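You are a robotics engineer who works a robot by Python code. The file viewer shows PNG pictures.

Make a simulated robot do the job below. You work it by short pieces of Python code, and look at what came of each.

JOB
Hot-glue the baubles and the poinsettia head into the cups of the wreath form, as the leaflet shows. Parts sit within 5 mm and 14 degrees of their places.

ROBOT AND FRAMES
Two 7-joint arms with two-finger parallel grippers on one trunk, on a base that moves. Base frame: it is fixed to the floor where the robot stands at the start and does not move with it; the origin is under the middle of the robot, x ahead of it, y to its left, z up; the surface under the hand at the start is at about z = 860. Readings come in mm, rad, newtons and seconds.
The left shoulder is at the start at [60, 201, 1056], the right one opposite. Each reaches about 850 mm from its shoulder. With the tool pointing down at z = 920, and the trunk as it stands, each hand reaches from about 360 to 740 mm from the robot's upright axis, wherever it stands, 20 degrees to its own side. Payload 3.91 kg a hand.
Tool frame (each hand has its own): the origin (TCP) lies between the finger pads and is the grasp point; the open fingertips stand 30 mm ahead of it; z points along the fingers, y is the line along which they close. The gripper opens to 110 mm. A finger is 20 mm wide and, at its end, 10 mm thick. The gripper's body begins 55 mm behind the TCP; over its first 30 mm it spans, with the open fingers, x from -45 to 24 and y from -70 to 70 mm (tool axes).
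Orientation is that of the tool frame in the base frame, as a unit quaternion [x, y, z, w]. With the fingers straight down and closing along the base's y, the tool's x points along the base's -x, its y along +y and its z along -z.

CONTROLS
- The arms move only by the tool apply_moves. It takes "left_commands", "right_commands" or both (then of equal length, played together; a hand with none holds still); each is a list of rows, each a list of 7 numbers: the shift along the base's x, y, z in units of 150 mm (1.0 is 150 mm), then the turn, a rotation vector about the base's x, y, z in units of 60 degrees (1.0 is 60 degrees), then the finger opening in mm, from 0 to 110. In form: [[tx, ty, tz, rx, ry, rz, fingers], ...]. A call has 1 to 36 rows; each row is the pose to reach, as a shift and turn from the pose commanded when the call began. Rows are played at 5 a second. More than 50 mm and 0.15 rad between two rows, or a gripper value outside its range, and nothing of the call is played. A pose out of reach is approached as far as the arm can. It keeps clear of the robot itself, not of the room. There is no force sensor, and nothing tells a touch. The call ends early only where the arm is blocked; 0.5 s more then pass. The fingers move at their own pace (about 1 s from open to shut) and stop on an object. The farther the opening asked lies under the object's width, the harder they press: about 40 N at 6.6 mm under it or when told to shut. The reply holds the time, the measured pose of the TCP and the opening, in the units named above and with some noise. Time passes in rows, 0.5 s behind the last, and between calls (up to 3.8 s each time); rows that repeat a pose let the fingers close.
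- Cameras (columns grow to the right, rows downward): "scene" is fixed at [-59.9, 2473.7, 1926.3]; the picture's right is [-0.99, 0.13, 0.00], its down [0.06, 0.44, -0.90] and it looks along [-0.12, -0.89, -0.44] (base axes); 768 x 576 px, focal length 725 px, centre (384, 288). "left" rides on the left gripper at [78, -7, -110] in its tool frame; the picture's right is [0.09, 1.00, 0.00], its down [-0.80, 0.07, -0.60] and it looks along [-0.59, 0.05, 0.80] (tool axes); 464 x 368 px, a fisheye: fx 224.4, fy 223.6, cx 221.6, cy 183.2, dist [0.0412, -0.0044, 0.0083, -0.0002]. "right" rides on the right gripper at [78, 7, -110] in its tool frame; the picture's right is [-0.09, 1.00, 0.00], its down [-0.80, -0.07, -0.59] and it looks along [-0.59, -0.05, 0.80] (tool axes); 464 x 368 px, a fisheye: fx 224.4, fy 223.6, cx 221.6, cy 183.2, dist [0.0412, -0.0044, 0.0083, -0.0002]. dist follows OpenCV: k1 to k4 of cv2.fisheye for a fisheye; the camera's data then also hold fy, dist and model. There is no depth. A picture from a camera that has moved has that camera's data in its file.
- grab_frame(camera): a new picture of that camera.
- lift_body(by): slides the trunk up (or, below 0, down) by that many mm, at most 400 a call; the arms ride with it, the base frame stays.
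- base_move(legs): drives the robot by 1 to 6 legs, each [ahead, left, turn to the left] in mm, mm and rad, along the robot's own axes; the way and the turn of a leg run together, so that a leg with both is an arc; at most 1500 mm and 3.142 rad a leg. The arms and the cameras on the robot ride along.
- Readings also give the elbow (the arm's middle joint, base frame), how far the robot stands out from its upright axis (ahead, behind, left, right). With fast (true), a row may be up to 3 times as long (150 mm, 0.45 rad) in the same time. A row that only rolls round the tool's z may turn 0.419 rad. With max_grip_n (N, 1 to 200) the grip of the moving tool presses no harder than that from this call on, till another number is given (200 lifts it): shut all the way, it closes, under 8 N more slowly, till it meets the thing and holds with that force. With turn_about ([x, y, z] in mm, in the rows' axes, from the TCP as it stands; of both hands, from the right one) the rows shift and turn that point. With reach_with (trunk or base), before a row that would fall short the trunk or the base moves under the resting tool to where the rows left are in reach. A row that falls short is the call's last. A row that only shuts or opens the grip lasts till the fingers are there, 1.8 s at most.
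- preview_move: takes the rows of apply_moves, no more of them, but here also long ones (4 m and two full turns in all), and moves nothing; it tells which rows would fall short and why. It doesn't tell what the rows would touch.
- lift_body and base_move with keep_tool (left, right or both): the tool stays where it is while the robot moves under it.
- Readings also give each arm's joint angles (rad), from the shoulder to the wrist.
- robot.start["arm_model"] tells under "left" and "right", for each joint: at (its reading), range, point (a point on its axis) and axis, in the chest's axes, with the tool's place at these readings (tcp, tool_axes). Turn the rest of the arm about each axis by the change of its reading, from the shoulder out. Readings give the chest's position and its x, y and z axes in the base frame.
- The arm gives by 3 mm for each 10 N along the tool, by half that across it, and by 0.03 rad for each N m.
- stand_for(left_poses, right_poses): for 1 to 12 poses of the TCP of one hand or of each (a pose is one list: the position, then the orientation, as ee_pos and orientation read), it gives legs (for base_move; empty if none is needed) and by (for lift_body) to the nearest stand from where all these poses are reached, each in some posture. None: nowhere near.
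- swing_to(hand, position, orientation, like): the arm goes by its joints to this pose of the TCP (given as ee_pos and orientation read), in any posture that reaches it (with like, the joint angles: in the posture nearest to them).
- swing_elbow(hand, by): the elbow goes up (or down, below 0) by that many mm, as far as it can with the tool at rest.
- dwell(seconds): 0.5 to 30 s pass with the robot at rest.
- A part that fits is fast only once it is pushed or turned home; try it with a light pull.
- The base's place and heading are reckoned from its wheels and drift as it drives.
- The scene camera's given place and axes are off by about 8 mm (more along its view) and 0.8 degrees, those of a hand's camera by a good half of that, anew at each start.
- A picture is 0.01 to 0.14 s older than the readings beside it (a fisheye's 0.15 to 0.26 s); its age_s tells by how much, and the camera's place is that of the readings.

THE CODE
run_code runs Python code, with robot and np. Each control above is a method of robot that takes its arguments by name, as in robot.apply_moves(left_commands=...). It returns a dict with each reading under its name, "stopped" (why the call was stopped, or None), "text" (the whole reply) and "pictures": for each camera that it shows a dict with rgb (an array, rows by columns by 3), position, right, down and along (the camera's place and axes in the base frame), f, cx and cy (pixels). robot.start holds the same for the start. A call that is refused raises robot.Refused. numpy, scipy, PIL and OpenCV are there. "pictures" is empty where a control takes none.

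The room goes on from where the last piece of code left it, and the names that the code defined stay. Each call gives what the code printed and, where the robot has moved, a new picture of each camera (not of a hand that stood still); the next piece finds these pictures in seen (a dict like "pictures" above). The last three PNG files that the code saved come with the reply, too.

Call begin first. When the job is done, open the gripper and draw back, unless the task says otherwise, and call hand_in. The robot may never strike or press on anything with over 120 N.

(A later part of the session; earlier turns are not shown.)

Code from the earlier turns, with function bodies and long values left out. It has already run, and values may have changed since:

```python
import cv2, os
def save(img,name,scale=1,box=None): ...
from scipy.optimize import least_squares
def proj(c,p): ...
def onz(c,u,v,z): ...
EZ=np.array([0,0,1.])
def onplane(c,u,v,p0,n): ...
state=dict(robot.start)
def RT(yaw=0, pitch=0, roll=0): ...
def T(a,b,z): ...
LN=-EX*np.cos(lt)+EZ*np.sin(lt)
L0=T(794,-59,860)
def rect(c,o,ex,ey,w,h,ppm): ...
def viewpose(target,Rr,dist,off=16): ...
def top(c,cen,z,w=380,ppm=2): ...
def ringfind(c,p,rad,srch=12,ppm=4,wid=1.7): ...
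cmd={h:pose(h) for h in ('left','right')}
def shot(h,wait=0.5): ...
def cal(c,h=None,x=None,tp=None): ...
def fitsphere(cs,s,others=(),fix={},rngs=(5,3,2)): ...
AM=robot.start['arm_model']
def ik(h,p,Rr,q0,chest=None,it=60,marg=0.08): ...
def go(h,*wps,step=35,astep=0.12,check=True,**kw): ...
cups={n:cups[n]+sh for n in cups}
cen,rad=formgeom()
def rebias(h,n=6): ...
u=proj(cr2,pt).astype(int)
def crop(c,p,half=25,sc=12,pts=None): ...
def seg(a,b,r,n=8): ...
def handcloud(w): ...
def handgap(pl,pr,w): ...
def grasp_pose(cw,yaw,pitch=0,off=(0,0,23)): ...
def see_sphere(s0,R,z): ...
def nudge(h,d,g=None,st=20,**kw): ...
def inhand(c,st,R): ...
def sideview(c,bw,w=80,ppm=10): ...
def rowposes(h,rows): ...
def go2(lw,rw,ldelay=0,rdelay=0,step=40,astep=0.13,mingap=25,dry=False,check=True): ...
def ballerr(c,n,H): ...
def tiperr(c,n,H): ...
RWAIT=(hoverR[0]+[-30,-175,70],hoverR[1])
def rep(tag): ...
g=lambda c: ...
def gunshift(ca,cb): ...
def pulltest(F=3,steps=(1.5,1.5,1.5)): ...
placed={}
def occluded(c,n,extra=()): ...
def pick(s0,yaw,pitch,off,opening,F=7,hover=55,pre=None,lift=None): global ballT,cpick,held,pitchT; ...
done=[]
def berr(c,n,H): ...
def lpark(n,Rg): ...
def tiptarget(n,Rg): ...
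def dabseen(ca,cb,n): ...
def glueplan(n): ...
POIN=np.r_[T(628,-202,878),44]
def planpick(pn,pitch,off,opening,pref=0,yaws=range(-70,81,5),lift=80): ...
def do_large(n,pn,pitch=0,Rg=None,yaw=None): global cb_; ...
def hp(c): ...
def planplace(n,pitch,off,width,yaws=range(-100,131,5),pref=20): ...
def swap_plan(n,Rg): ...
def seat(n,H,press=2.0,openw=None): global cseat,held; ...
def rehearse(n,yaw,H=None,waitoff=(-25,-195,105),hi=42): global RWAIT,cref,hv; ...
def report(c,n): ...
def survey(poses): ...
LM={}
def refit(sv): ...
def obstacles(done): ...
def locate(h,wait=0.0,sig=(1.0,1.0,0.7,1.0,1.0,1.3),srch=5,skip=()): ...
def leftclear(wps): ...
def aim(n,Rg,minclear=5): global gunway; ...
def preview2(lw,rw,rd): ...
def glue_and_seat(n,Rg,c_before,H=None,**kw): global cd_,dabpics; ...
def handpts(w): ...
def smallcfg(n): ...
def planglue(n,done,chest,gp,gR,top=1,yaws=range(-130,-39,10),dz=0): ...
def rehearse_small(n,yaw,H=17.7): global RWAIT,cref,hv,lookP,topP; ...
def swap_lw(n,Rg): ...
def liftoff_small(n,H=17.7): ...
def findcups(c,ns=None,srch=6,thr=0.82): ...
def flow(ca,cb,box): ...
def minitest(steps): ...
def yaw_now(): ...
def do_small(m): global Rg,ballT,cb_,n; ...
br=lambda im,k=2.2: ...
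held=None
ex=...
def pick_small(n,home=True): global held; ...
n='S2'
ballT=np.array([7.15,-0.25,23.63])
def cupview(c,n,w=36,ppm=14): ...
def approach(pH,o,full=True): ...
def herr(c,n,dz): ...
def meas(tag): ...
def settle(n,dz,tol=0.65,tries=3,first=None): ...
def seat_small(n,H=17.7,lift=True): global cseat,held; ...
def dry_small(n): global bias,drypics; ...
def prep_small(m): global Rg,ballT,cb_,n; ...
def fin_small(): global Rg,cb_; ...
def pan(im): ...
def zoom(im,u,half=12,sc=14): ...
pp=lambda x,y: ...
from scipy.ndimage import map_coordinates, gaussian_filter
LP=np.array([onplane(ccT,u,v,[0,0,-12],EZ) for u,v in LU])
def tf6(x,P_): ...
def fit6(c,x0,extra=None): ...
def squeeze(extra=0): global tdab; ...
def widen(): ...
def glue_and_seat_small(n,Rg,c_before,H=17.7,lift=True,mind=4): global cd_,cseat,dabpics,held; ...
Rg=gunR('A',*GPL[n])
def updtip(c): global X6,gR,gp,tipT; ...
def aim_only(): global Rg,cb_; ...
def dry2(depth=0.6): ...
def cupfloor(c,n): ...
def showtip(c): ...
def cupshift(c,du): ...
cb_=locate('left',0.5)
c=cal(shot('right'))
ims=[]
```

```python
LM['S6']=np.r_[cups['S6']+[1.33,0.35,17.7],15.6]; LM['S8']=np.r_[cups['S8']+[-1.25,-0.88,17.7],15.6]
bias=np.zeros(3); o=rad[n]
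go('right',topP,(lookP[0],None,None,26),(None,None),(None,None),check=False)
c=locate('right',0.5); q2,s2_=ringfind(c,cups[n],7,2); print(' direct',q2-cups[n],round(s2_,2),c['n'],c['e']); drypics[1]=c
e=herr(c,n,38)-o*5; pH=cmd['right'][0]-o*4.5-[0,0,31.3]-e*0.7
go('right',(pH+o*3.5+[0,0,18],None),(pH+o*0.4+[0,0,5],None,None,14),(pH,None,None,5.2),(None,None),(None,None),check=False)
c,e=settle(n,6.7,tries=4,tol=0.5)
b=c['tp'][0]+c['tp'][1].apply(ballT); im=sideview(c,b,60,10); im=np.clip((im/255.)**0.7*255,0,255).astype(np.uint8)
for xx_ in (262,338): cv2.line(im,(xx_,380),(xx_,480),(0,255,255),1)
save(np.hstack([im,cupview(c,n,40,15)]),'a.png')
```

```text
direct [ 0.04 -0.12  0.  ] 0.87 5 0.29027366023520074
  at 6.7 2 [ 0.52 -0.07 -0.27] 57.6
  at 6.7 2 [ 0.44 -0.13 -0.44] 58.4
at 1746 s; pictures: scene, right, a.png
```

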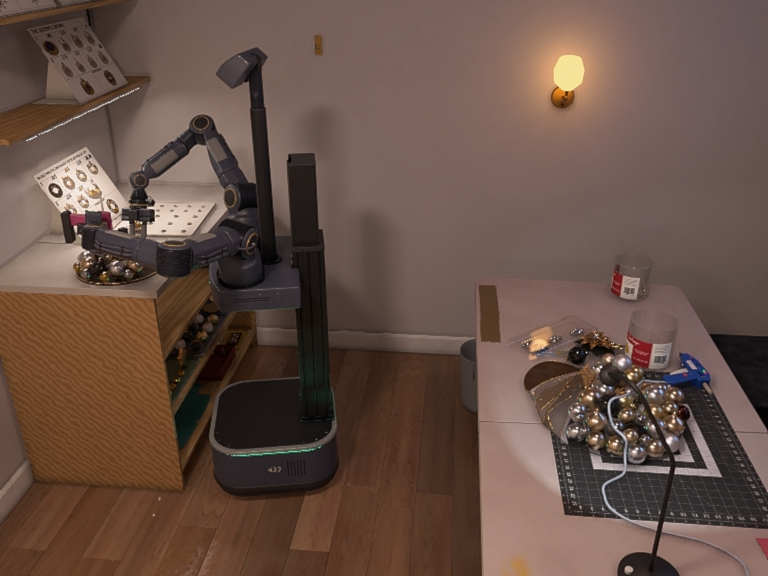

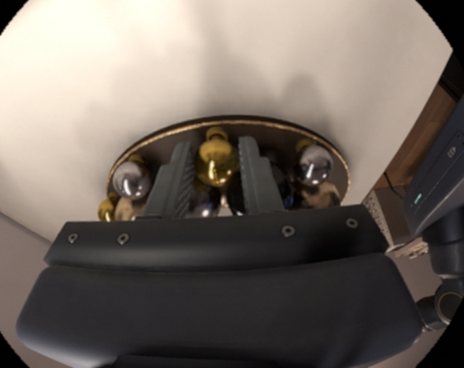

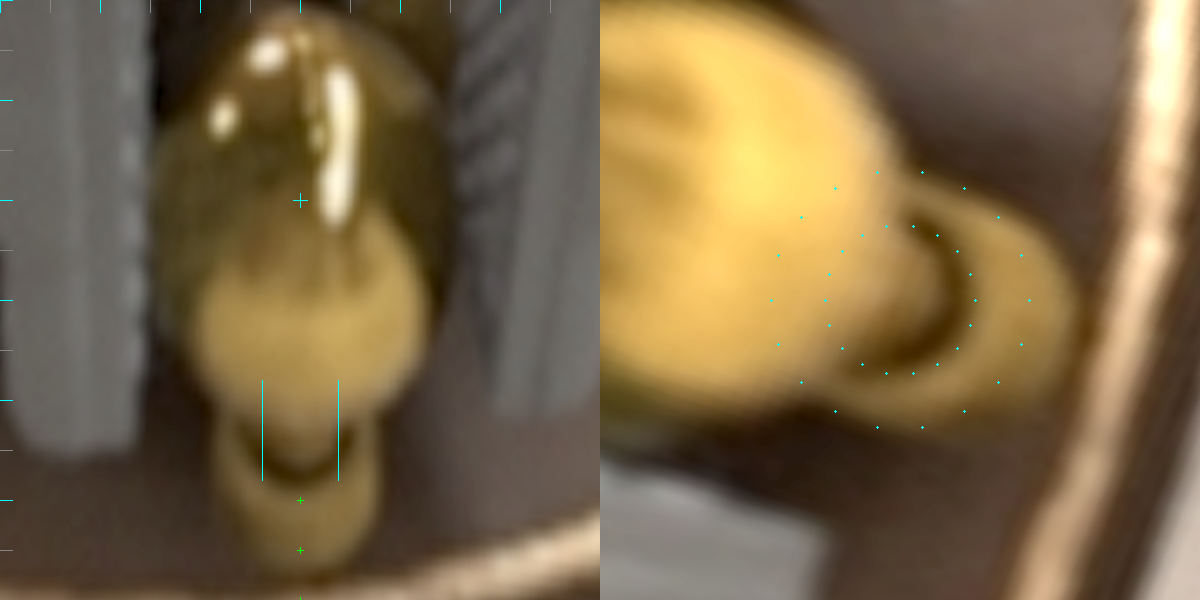

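```python
p=cmd['right'][0]-[0,0,e[2]*0.7]
go('right',(p+[0,0,-5.9],None,None,3),(None,None),(None,None),check=False); c=locate('right',0.5); e=herr(c,n,0.8); print(' dry',e,c['n'])
go('right',(p+[0,0,2],None,None,4),(p+o*3+[0,0,19],None,None,12),topP,RWAIT,check=False)
print(cupfloor(cref,n),cupfloor(drypics[1],n))
aim_only()
```

```text
dry [0.35 0.46 0.57] 2
(np.float64(36.41), 0) (np.float64(32.255), 0)
 gun path clear 14.0
 tip 25 2 [0.64 2.06 0.25] 0.21 [0.24 1.09 0.13] [-3.93 -0.57  4.16  0.51 19.35 -0.09]
 tip 6 2 [-0.68  0.93  0.33] 0.26 [0.35 0.75 0.2 ] 
 tip 0 2 [-0.47 -0.67 -0.07] 0.22 [0.41 0.76 0.08] 
 tip 0 2 [-0.31  0.17 -0.33] 0.25 [-0.22  0.7  -0.39]
at 1758 s; pictures: scene, right, left, a.png
```

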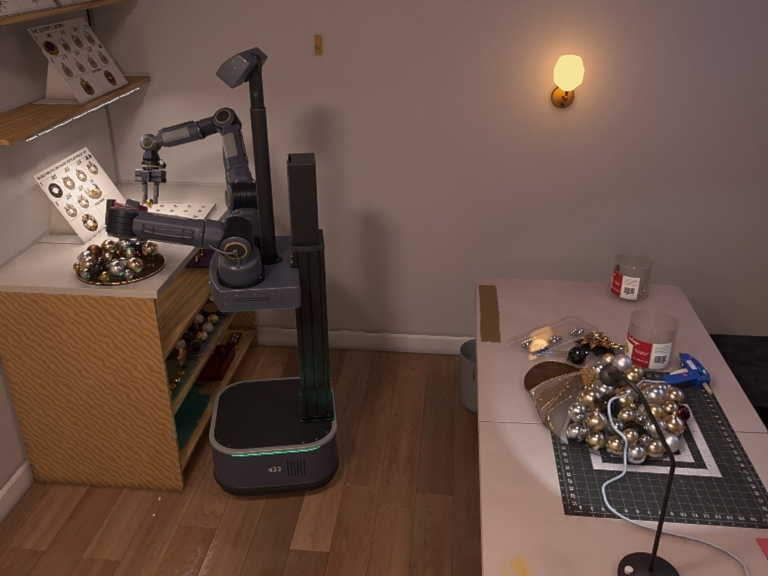

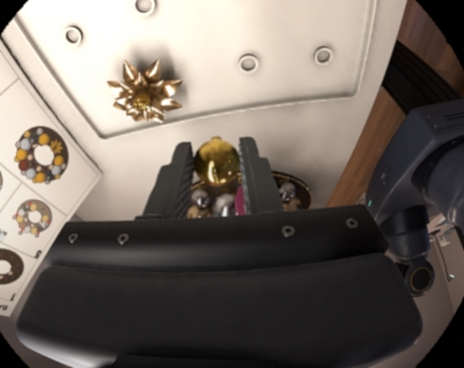

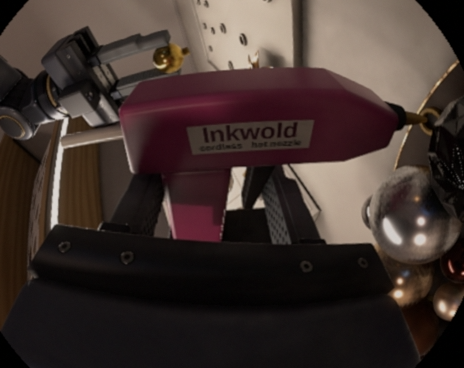

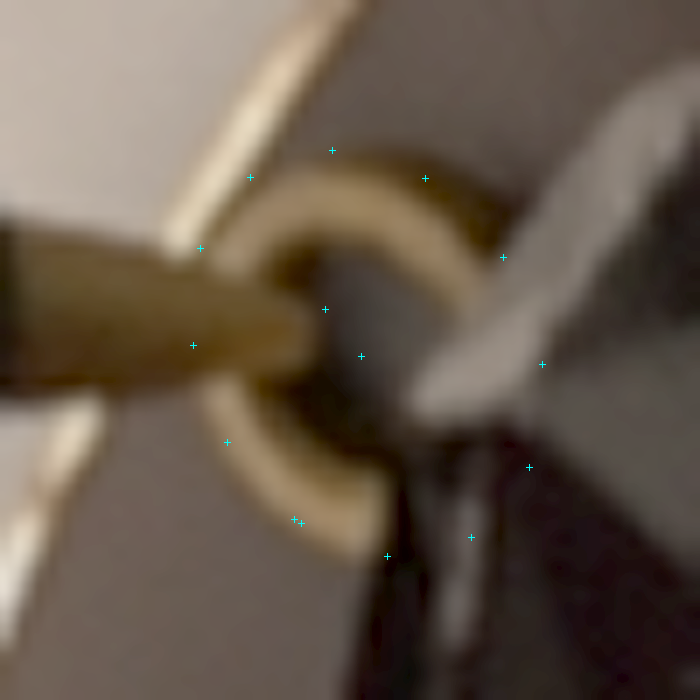

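```python
c=glue_and_seat_small(n,Rg,cb_,mind=-99); report(c,n)
```

```text
squeeze 53.3 57.0 rd 3 gap 80.0 cup floor [36.41  0.  ] [76.72  0.  ]
 look 5 [ 1.22  2.11 -0.37] 5.7
  at 6.7 2 [ 0.22 -0.09 -0.6 ] 6.9
 seated at 8.0 2 [ 0.06 -0.11 -0.69] inhand (array([-5.42, -1.14, 23.45]), np.float64(0.30296253206424417), 42) [-5.71 -0.2  23.45]
 released 12.8
 final offset [-0.6  -1.48] 0.21 71 | form 8 [-0.82  1.06  0.43]
 gun [-3.92 -0.69  4.08  0.81 19.33  0.06] [-3.66  1.    3.9   1.21 19.16 -0.58] [-4.04 -1.01  4.04  1.43 19.34  0.7 ] 57.0
at 1775 s; pictures: scene, right, left, a.png
```

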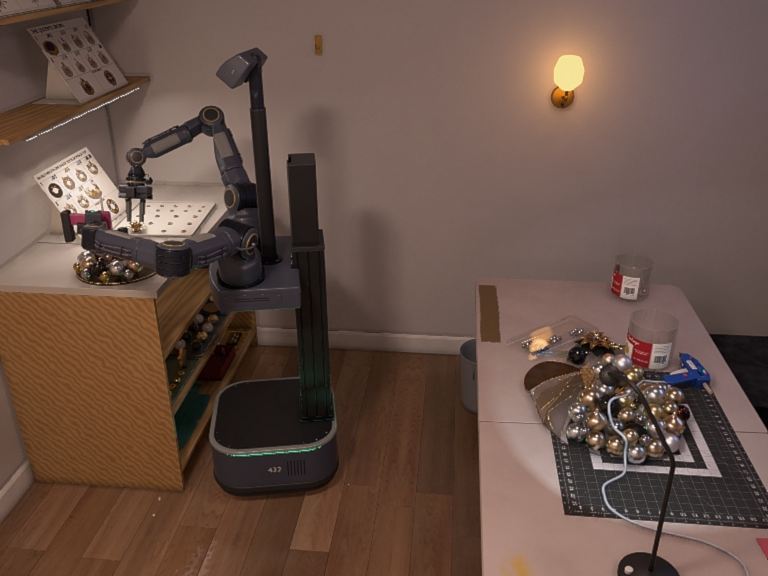

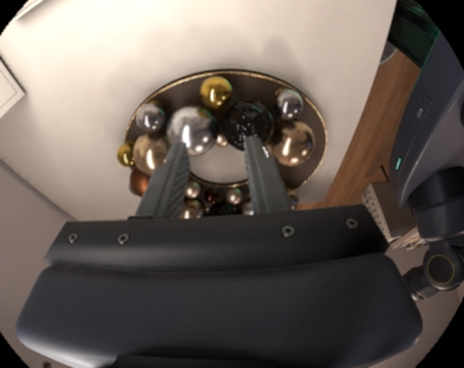

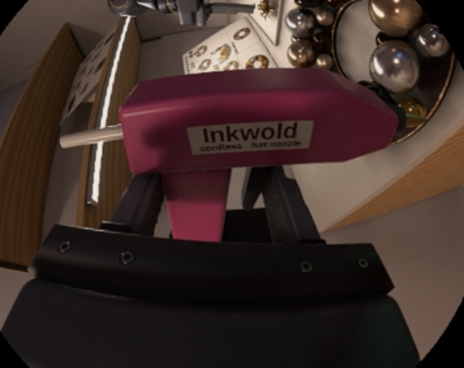

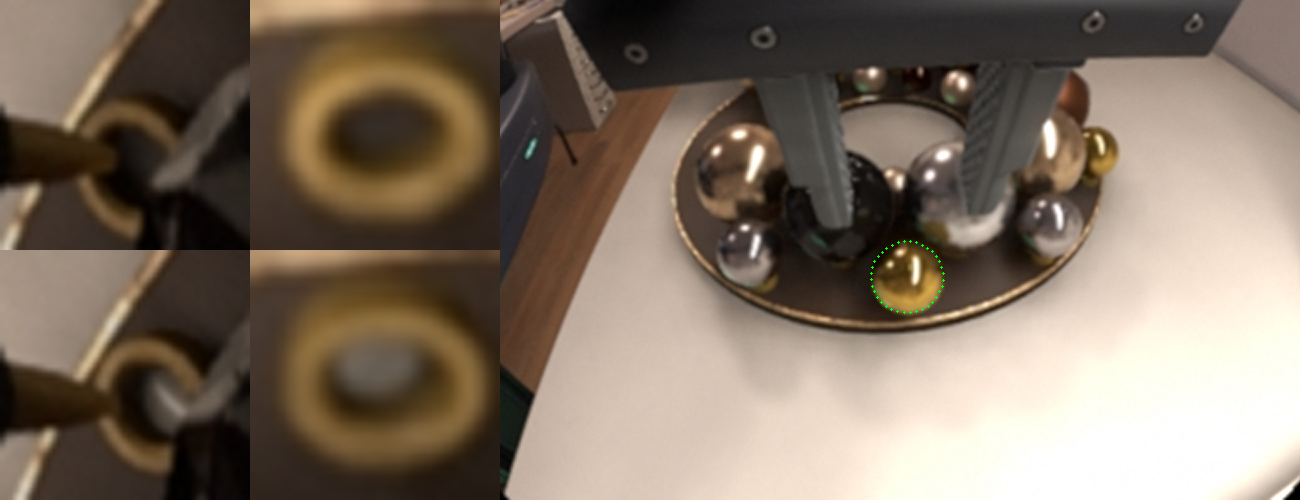

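```python
print(POIN, cups['P'], rad['P'])
PV=[]; pc=np.r_[POIN[:2],885]
go('right',(cmd['right'][0]+[0,-40,40],None,70))
for yaw,pitch,dist in ((45,30,150),(0,38,150),(-45,38,150),(-20,0,150),(0,-22,165)):
    Rr=RT(yaw,pitch); p,_=viewpose(pc,Rr,dist+25,off=22)
    lo=(Rr.apply(handpts(70))+p)[:,2].min()
    if lo<922: p=p+[0,0,922-lo]
    go('right',(p+[0,0,20],Rr,70),(p,None)); PV.append(cal(shot('right',0.5))); print(p,lo,PV[-1]['position']-pc)
save(np.vstack([np.hstack([cv2.resize(crop(c,pc,60,3.5)[0][::-1,::-1],(420,420)) for c in PV[:3]]),np.hstack([cv2.resize(crop(c,pc,60,3.5)[0][::-1,::-1],(420,420)) for c in PV[3:]+PV[:1]])]),'a.png')
```

```text
[ 567.64 -336.11  878.     44.  ] [477.8   30.49 873.21] [-0.98  0.21  0.  ]
[ 556.79 -346.97  952.98] 905.4972016521689 [-99.4  -84.09 123.71]
[ 545.27 -336.11  951.8 ] 904.0434748172037 [-146.09   12.93  106.74]
[ 551.83 -320.3   951.8 ] 904.0434748172037 [-94.67 111.89 106.8 ]
[ 579.33 -340.37  952.  ] 907.2571745491878 [-52.81  34.07 174.12]
[ 598.75 -336.11  953.56] 912.2288801400496 [  4.67  13.09 194.87]
at 1788 s; pictures: scene, right, a.png
```

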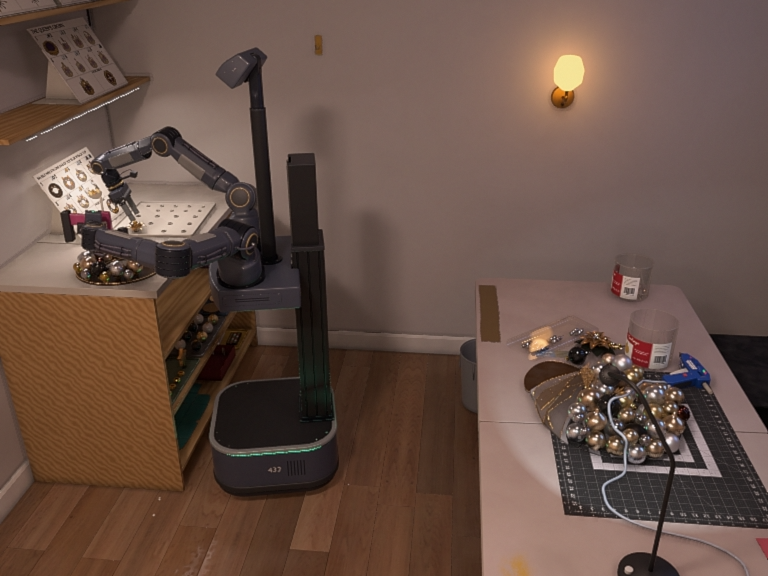

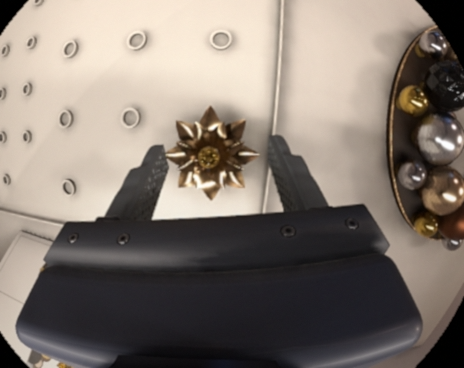

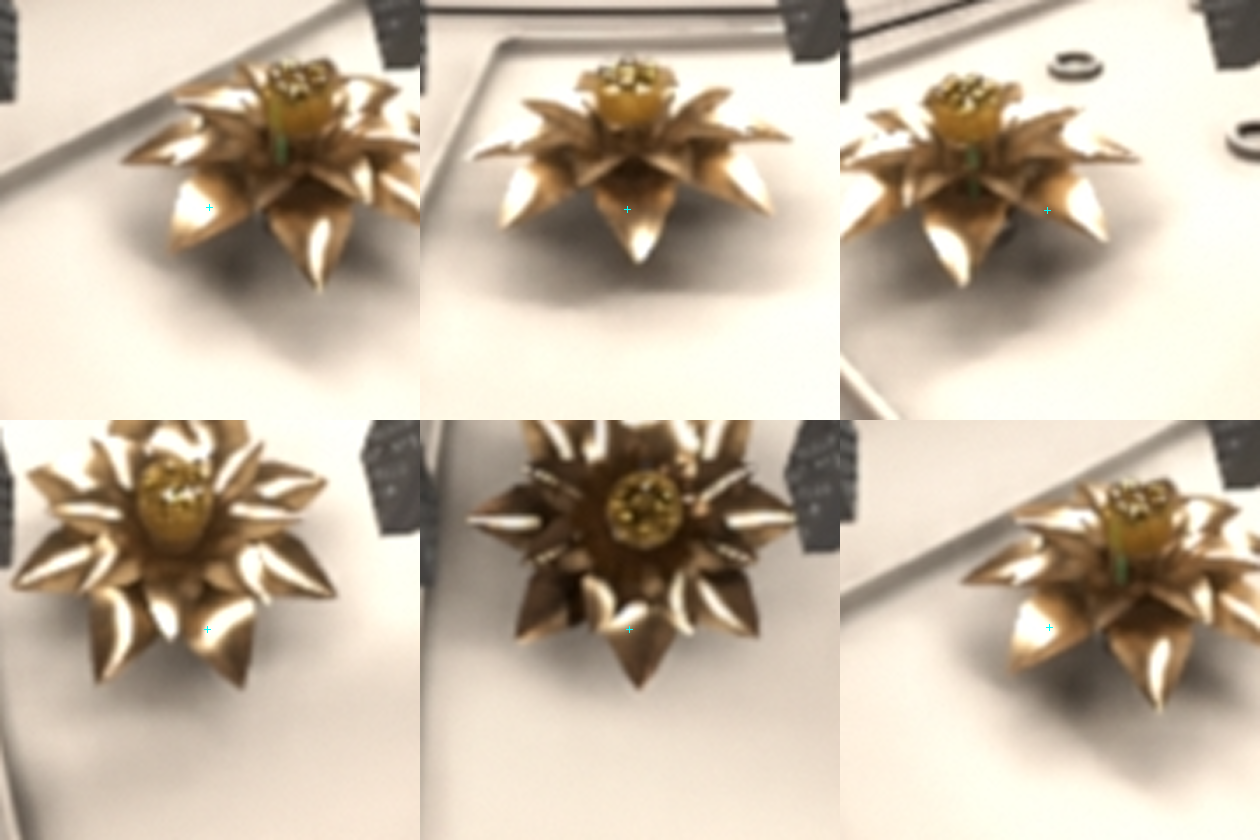

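```python
def cpx(i,X_,Y_):
    o_=crop(PV[i],pc,60,3.5)[1]; return (np.array([419-X_,419-Y_])+.5)/3.5-.5+o_
obs_={'knob':{0:(303,78),1:(216,74),2:(128,92),3:(173,70),4:(224,92)},
'-x':{0:(171,252),1:(219,264),2:(268,241),3:(242,268),4:(219,270)},
'--':{0:(319,291),1:(354,215),2:(298,158),3:(335,177),4:(339,218)},
'-+':{0:(122,162),1:(80,228),2:(124,287),3:(97,266),4:(96,219)},
'+y':{1:(53,158),3:(12,165),4:(49,101)},
'-y':{1:(372,139),3:(326,62),4:(377,100)}}
PT={}
for k,v in obs_.items():
    s=least_squares(lambda x:np.concatenate([proj(PV[i],x)-cpx(i,*u) for i,u in v.items()]),pc.copy()); PT[k]=s.x; print(k,s.x,np.round(s.fun,1))
ks=['-x','--','-+','+y','-y']; an=np.radians([180,225,135,90,270])
s=least_squares(lambda x:np.concatenate([PT[k][:2]-x[:2]-x[2]*np.array([np.cos(a+x[3]),np.sin(a+x[3])]) for k,a in zip(ks,an)]),[590,-336,40,0]); print(s.x,np.degrees(s.x[3]),s.fun)
kc=np.r_[PT['knob'][:2],890]
save(np.vstack([np.hstack([sideview(c,kc,100,6) for c in PV[:2]]),np.hstack([sideview(PV[2],kc,100,6),top(PV[4],kc,PT['-x'][2],100,6)])]),'a.png')
```

```text
knob [ 594.52 -341.13  905.7 ] [ 1.7 -1.7  1.6  0.1 -0.   0.7 -1.1  1.  -0.6  1. ]
-x [ 552.1  -337.35  882.19] [ 1.  -1.5 -0.5  1.1  0.6  0.1  0.1  0.3  0.3  0.1]
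-- [ 562.37 -368.55  882.82] [ 0.3 -0.4  0.6  0.8 -1.5 -0.7 -0.2  1.   0.5  0.6]
-+ [ 567.1  -307.91  882.42] [ 1.3 -1.3 -0.6 -0.2  0.6  0.8  0.1  0.9  0.5 -0.1]
+y [ 597.81 -298.91  883.06] [ 0.8  0.  -0.4 -0.  -0.3  0.2]
-y [ 590.5  -382.18  883.85] [-0.1 -0.1  0.4  0.2 -0.1 -0.3]
[ 594.26 -340.66   42.16   -0.08] -4.735764332578317 [-0.14 -0.17  0.28 -0.65  0.09  0.58  0.07 -0.26 -0.28  0.5 ]
at 1788 s; pictures: a.png
```

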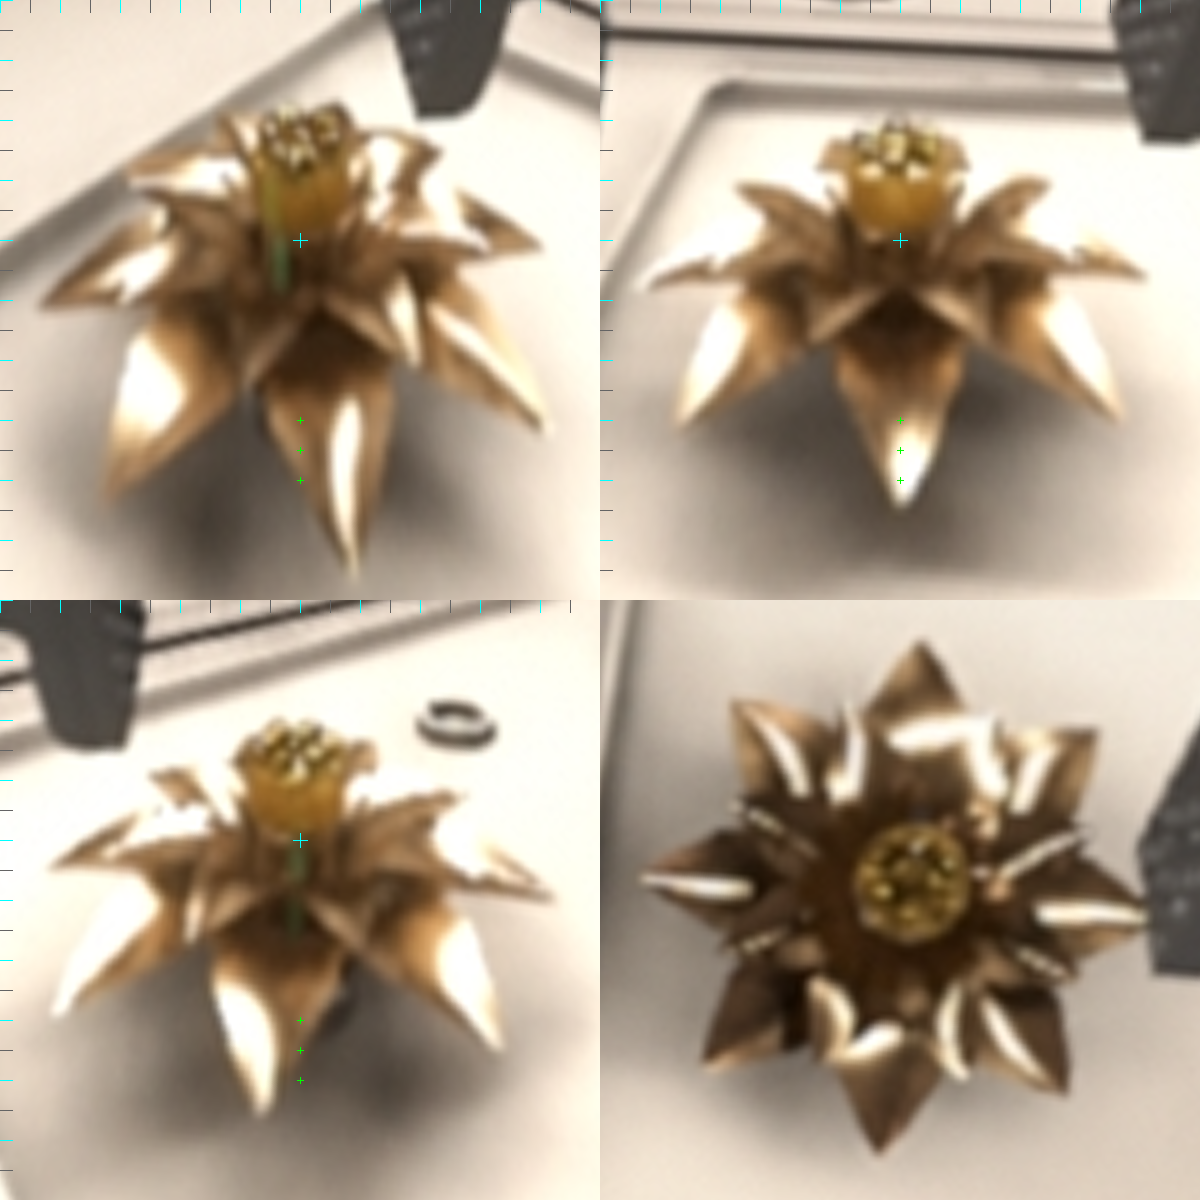

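```python
pax=np.array([594.3,-340.8,0.]); LV=[]
go('right',(cmd['right'][0]+[-20,0,25],None))
for yaw in (-5,17):
    Rr=RT(yaw,54); d=np.array([np.cos(np.radians(yaw)),np.sin(np.radians(yaw)),0]); p=pax-d*48+[0,0,922]
    print((Rr.apply(handpts(90))+p)[:,2].min())
    go('right',(p+[0,0,35],Rr,90),(p,None,None,15)); LV.append(cal(shot('right',0.5))); print(LV[-1]['position']-pax,state['right_elbow'])
ims=[]
for c in LV:
    im=sideview(c,pax+[0,0,890],100,7); ims.append(np.clip((im/255.)**0.7*255,0,255).astype(np.uint8)[100:600])
save(np.hstack(ims),'a.png')
```

```text
891.0600470073655
[-176.1    29.17  926.63] [162.2, -396.7, 1246.6]
891.0600470073655
[-173.77  -39.85  925.36] [124.4, -418.5, 1214.7]
at 1795 s; pictures: scene, right, a.png
```

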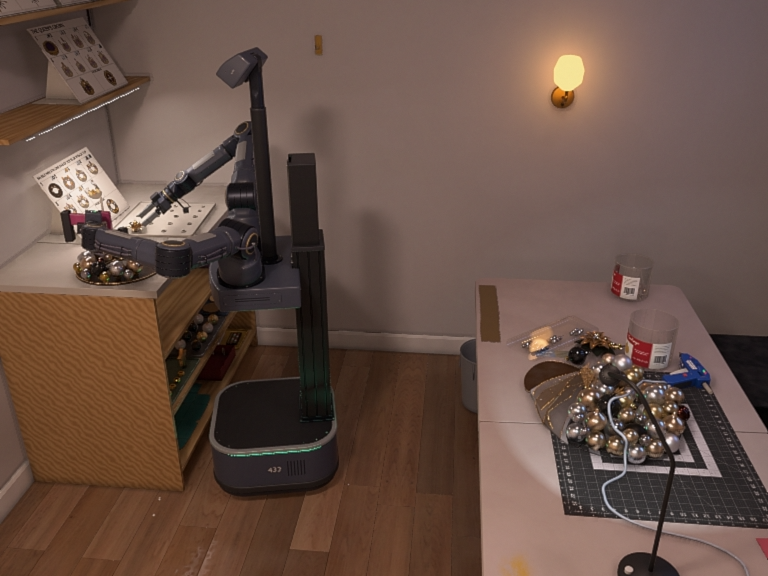

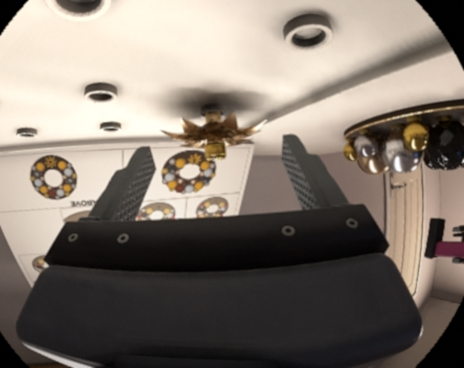

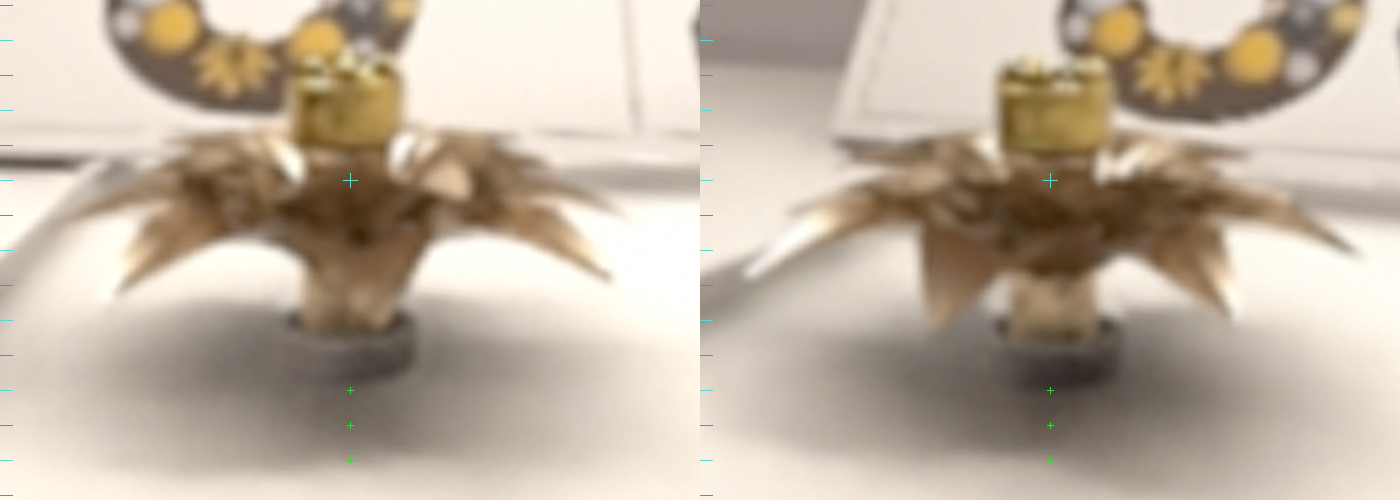

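```python
go('right',(cmd['right'][0]+[0,0,50],None,None,20))
for yaw in (45,60,70,80,90):
    for nm,p,y_ in (('pick',pax+[0,0,925],yaw+7.5),('place',np.r_[cups['P'][:2],930],yaw)):
        q,e=ik('right',p,RT(y_,0),state['right_joint angles'],None,200,0.1); print(yaw,nm,q,round(e,4))
print(AM['right']['range'])
print({k:np.round(v[:3]-cups['P'],0).tolist() for k,v in LM.items() if np.linalg.norm(v[:2]-cups['P'][:2])<170})
```

```text
45 pick [ 0.67  0.68  0.45  1.35 -0.69  1.13 -0.95] 0.0005
45 place [-0.1   0.66  0.46  1.93 -0.74  0.94  0.26] 0.0
60 pick [ 0.72  0.7   0.53  1.35 -0.74  1.16 -1.18] 0.0001
60 place [-0.05  0.68  0.52  1.93 -0.79  0.97  0.03] 0.0
70 pick [ 0.74  0.71  0.58  1.35 -0.77  1.17 -1.34] 0.0001
70 place [-0.02  0.69  0.56  1.93 -0.81  0.98 -0.12] 0.0
80 pick [ 0.77  0.72  0.62  1.35 -0.8   1.19 -1.5 ] 0.0
80 place [ 0.01  0.7   0.6   1.93 -0.84  1.   -0.28] 0.0002
90 pick [ 0.8   0.74  0.68  1.35 -0.84  1.21 -1.65] 0.0
90 place [ 0.03  0.72  0.64  1.93 -0.86  1.02 -0.43] 0.0
[[-2.25147, 2.25147], [-1.46608, 2.05949], [-2.56563, 2.56563], [0.03491, 2.6529], [-2.86234, 2.86234], [-2.00713, 2.00713], [-3.00197, 3.00197]]
{'b0': [80.0, 45.0, 9.0], 'b1': [119.0, 50.0, 8.0], 'b2': [155.0, 33.0, 8.0], 'b6': [127.0, -94.0, 8.0], 'b7': [88.0, -94.0, 9.0], 'b8': [54.0, -75.0, 9.0], 'L0': [40.0, 65.0, 29.0], 'L9': [10.0, -75.0, 31.0], 'L1': [95.0, 86.0, 29.0], 'L8': [52.0, -116.0, 30.0], 'S8': [4.0, -121.0, 18.0]}
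at 1796 s; pictures: scene, right
```

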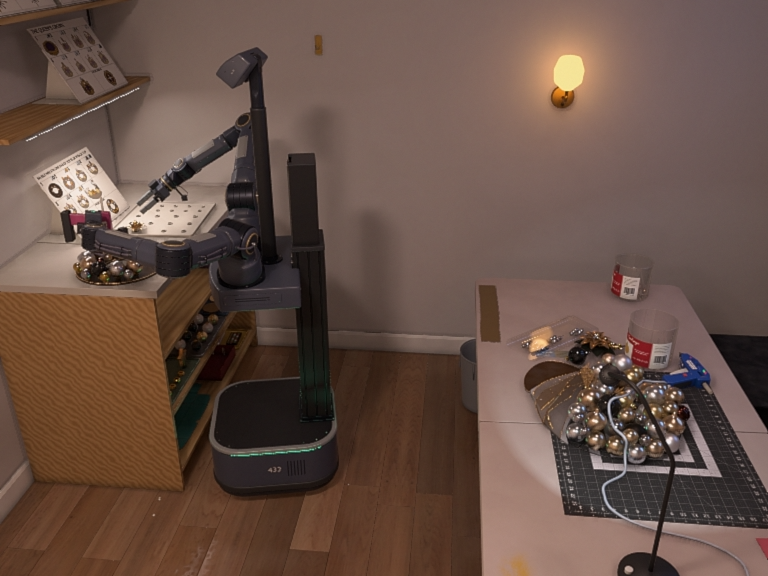

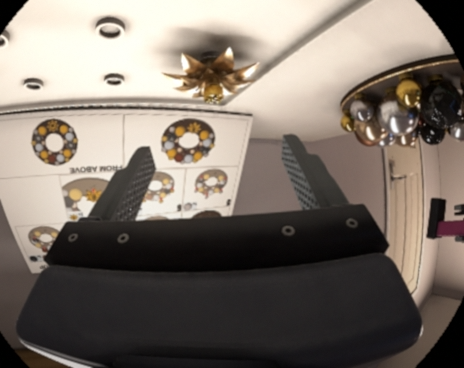

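```python
Rr=RT(-12.8,52); LF=[]
go('right',(T(690,-420,985),Rr,100))
for a,b,z in ((755,-428,935),(758,-424,938),(756,-432,941)):
    go('right',(T(a,b,z),None,None,25)); LF.append(cal(shot('right',0.5)))
save(cv2.resize(LF[0]['rgb'][::-1,::-1],None,fx=2.5,fy=2.5,interpolation=cv2.INTER_CUBIC),'a.png')
```

```text
at 1802 s; pictures: scene, right, a.png
```

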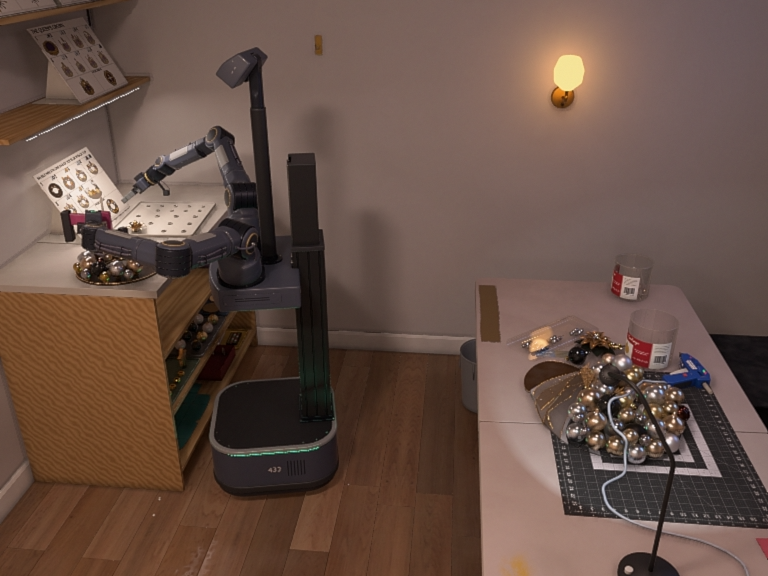

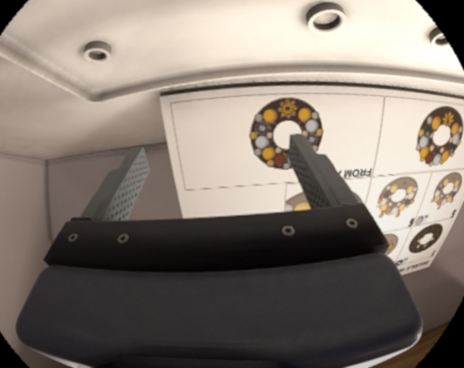

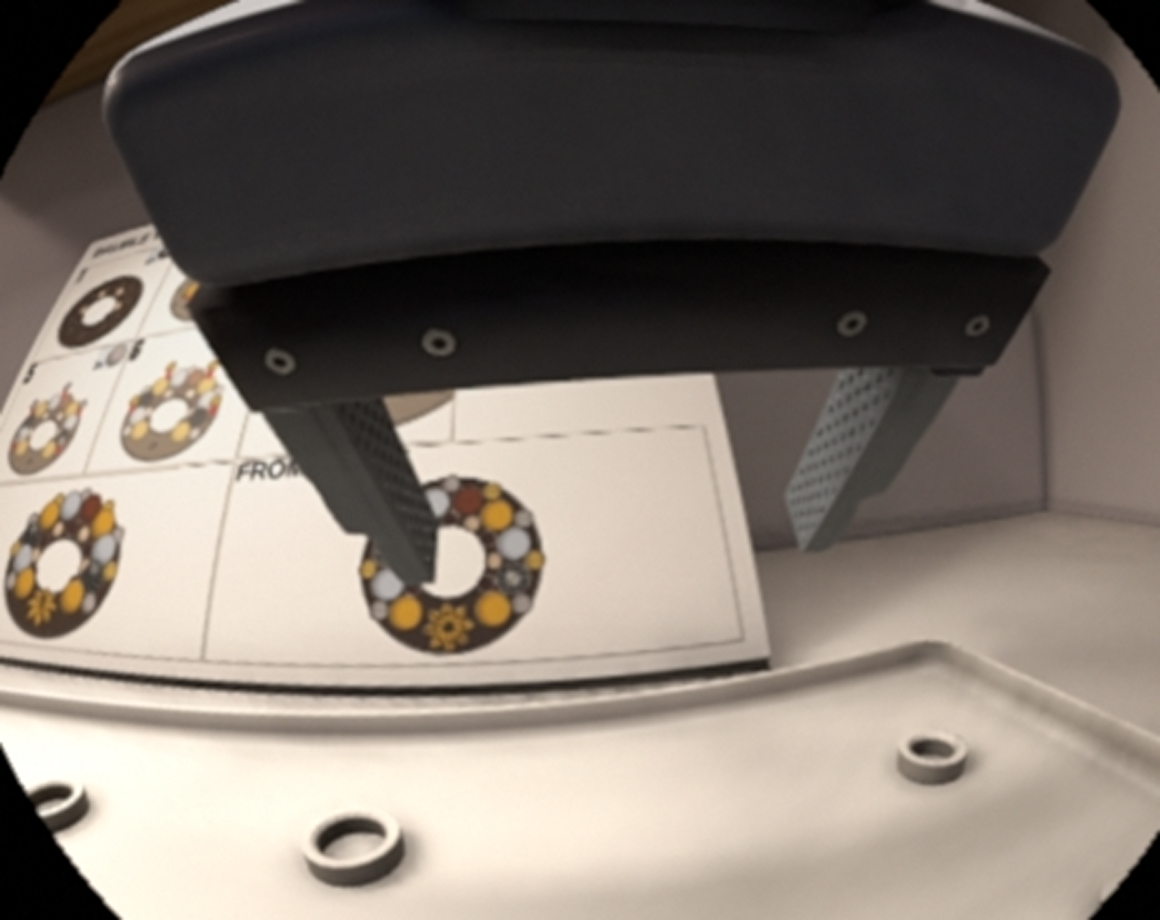

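```python
ex=LP(1,0)-LP(0,0); ey=LP(0,1)-LP(0,0); print(ex,ey)
if ey[2]>0: ey=-ey
if ex[1]>0: ex=-ex
c=LF[0]; u=(np.array([463,367])-(np.array([449,627])+.5)/2.5+.5); pf=onplane(c,*u,L0,LN); ims=[]
for c in LF: ims.append(rect(c,pf-ex*45-ey*62,ex,ey,90,85,8).astype(np.float32))
g0=ims[0][400:600,260:460].mean(2)
for i in (1,2):
    m=cv2.matchTemplate(ims[i][370:630,230:490].mean(2),g0,cv2.TM_CCOEFF_NORMED); l=cv2.minMaxLoc(m)[3]; ims[i]=np.roll(ims[i],(30-l[1],30-l[0]),(0,1))
im=np.mean(ims,0); g=im[...,0]-im[...,2]
from scipy.ndimage import map_coordinates
best=None; th=np.radians(np.arange(0,360,2))
for cx_ in range(348,373,2):
    for cy_ in range(484,509,2):
        z=0
        for r in (48,56,64):
            v=map_coordinates(g,[cy_-r*np.cos(th),cx_+r*np.sin(th)],order=1); z+=np.mean(v*np.exp(8j*th))
        if best is None or abs(z)>abs(best[0]): best=(z,cx_,cy_)
print(best,np.degrees(np.angle(best[0]))/8)
save(np.clip(im,0,255).astype(np.uint8),'a.png')
```

```text
Traceback (most recent call last):
  File "code154", line 1, in <module>
    ex=LP(1,0)-LP(0,0); ey=LP(0,1)-LP(0,0); print(ex,ey)
       ~~^^^^^
TypeError: 'numpy.ndarray' object is not callable
at 1802 s; pictures: none, as the robot has not moved
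```

```python
print(L0,LN)
ex=np.cross(EZ,LN); ex/=np.linalg.norm(ex); ey=np.cross(LN,ex)
if ey[2]>0: ey=-ey
if ex[1]>0: ex=-ex
c=LF[0]; u=(np.array([463,367])-(np.array([449,627])+.5)/2.5+.5); pf=onplane(c,*u,L0,LN); ims=[]
for c in LF: ims.append(rect(c,pf-ex*45-ey*62,ex,ey,90,85,8).astype(np.float32))
g0=ims[0][400:600,260:460].mean(2)
for i in (1,2):
    m=cv2.matchTemplate(ims[i][370:630,230:490].mean(2),g0,cv2.TM_CCOEFF_NORMED); l=cv2.minMaxLoc(m)[3]; ims[i]=np.roll(ims[i],(30-l[1],30-l[0]),(0,1))
im=np.mean(ims,0); g=im[...,0]-im[...,2]
best=None; th=np.radians(np.arange(0,360,2))
for cx_ in range(348,373,2):
    for cy_ in range(484,509,2):
        z=0
        for r in (48,56,64):
            v=map_coordinates(g,[cy_-r*np.cos(th),cx_+r*np.sin(th)],order=1); z+=np.mean(v*np.exp(8j*th))
        if best is None or abs(z)>abs(best[0]): best=(z,cx_,cy_)
print(best,np.degrees(np.angle(best[0]))/8)
save(np.clip(im,0,255).astype(np.uint8),'a.png')
```

```text
[ 761.2  -233.44  860.  ] [-0.86  0.2   0.46]
(np.complex128(12.27987389792003-7.625649802671534j), 356, 496) -3.979971195375758
at 1802 s; pictures: a.png
```

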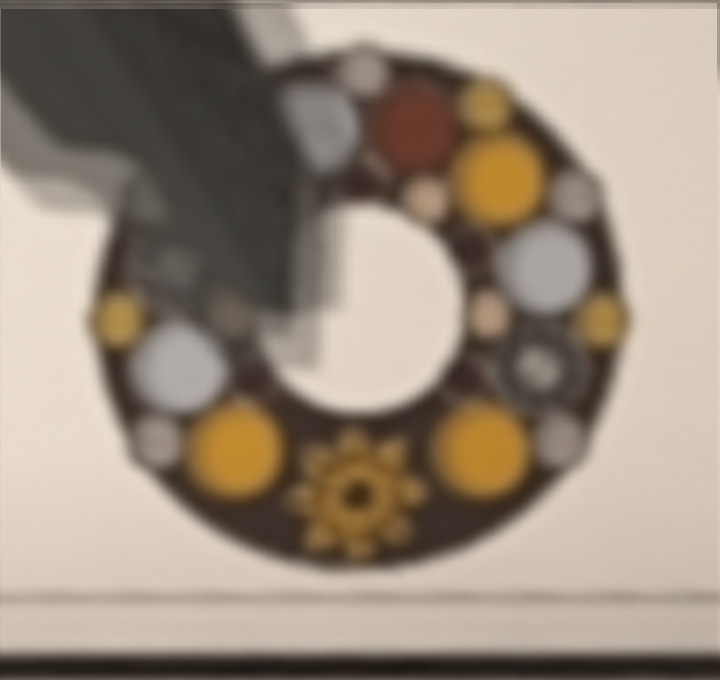

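```python
Rp=RT(95.5,0)
go('right',(T(690,-420,985),None,32),(T(640,-300,1000),RT(10,20)))
go('right',(pax+[0,0,990],RT(50,0)),(pax+[0,0,975],Rp),(pax+[0,0,950],None,None,15))
def flowerview(c,ctr,zt,yaw,w=110,ppm=8):
    im=top(c,ctr,zt,w,ppm); m=w/2*ppm
    for k in range(8):
        a=np.radians(yaw+45*k); cv2.drawMarker(im,(int(m-42.16*ppm*np.sin(a)),int(m-42.16*ppm*np.cos(a))),(0,255,255),cv2.MARKER_CROSS,9,1)
    for z in (896,904.5):
        for a in np.arange(0,6.28,0.5):
            q=onz(c,*proj(c,np.r_[ctr[:2],zt-882.8+z]+8*np.array([np.cos(a),np.sin(a),0])),zt)-ctr
            cv2.circle(im,(int(m-q[1]*ppm),int(m-q[0]*ppm)),1,(0,255,0),-1)
    return im
c=cal(shot('right')); save(flowerview(c,pax,882.8,-4.7),'a.png'); print(c['tp'][0]-pax,state['right_grip_width'])
```

```text
[ -0.14   2.39 949.54] 34.6
at 1809 s; pictures: scene, right, a.png
```

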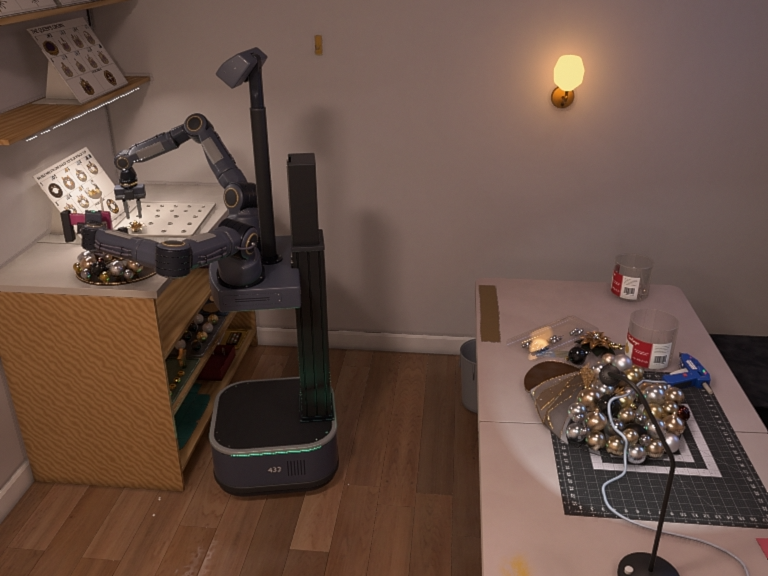

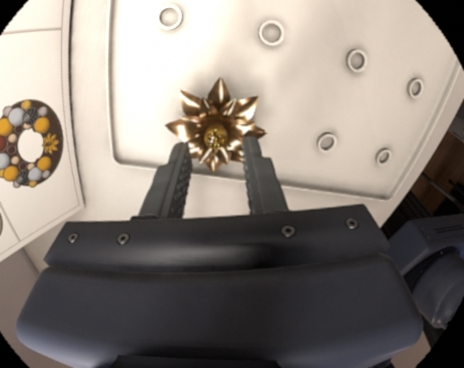

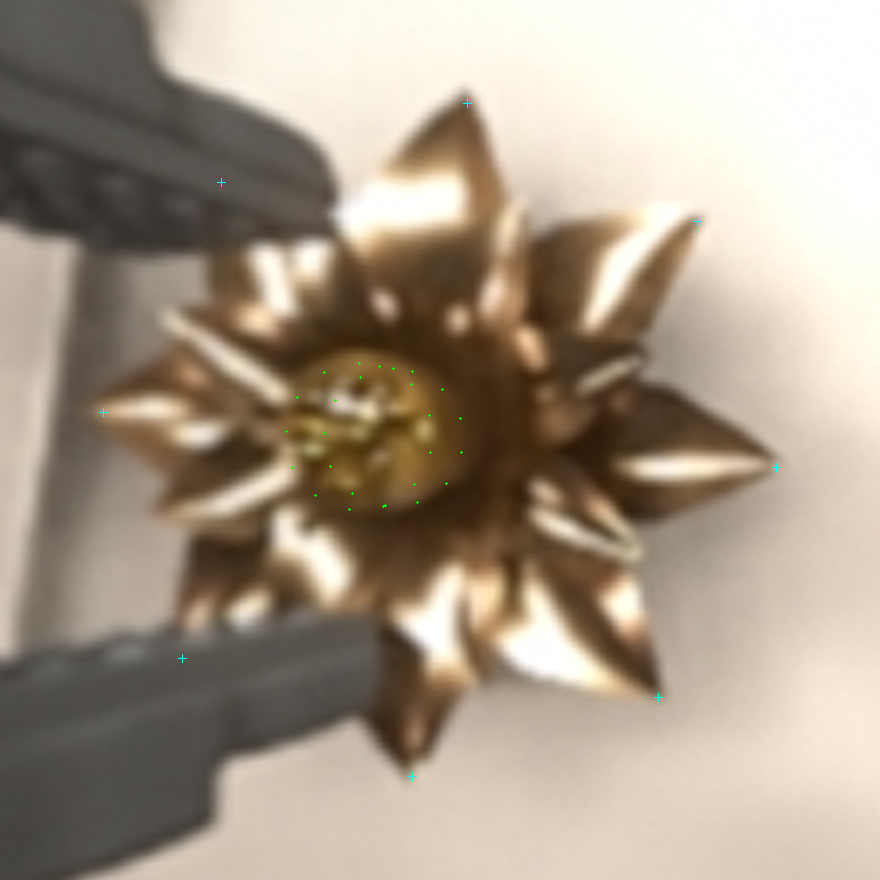

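```python
fc=pax+[0.8,0,0]; d=fc-c['tp'][0]; d[2]=0
go('right',(cmd['right'][0]+d+[0,0,-12],None,28,10),(np.r_[(cmd['right'][0]+d)[:2],926.0],None,None,5))
c=cal(shot('right')); save(flowerview(c,fc,882.8,-4.7),'a.png'); print(c['tp'][0]-fc,state['right_grip_width'],c['tp'][1].inv().apply(np.r_[fc[:2],900]-c['tp'][0]))
```

```text
[  0.39  -0.28 926.77] 27.7 [-0.36  0.25 26.77]
at 1811 s; pictures: scene, right, a.png
```

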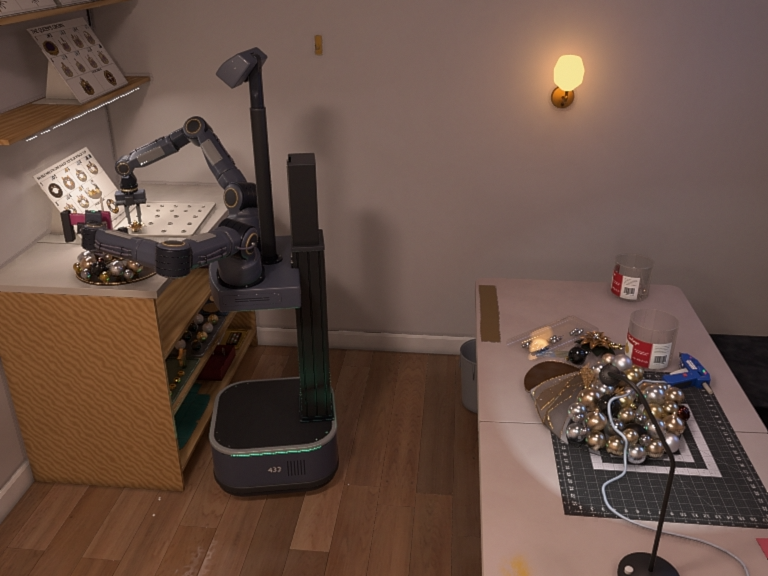

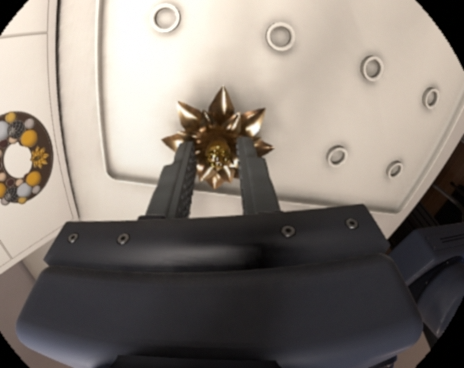

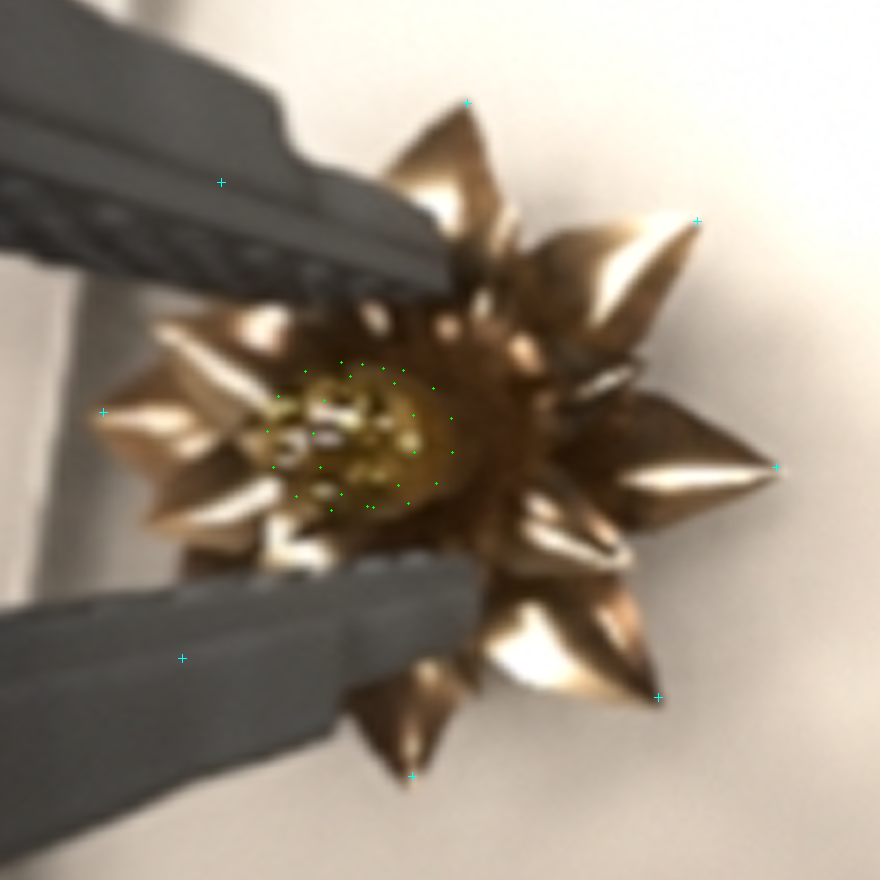

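```python
fc=fc+[-0.7,0.1,0]
nudge('right',[-0.2,0,-1.2],check=False); c0_=cal(shot('right')); print(c0_['tp'][0]-fc)
go('right',(None,None,0),(None,None,0),(None,None,0),max_grip_n=14,check=False)
c=cal(shot('right')); cgrip=c; print(c['tp'][0]-fc,state['right_grip_width'])
save(np.hstack([flowerview(c0_,fc,882.8,-4.7,100,7),flowerview(c,fc,882.8,-4.7,100,7)]),'a.png')
```

```text
[  1.29   0.12 925.31]
[  0.98   0.31 925.15] 16.1
at 1814 s; pictures: scene, right, a.png
```

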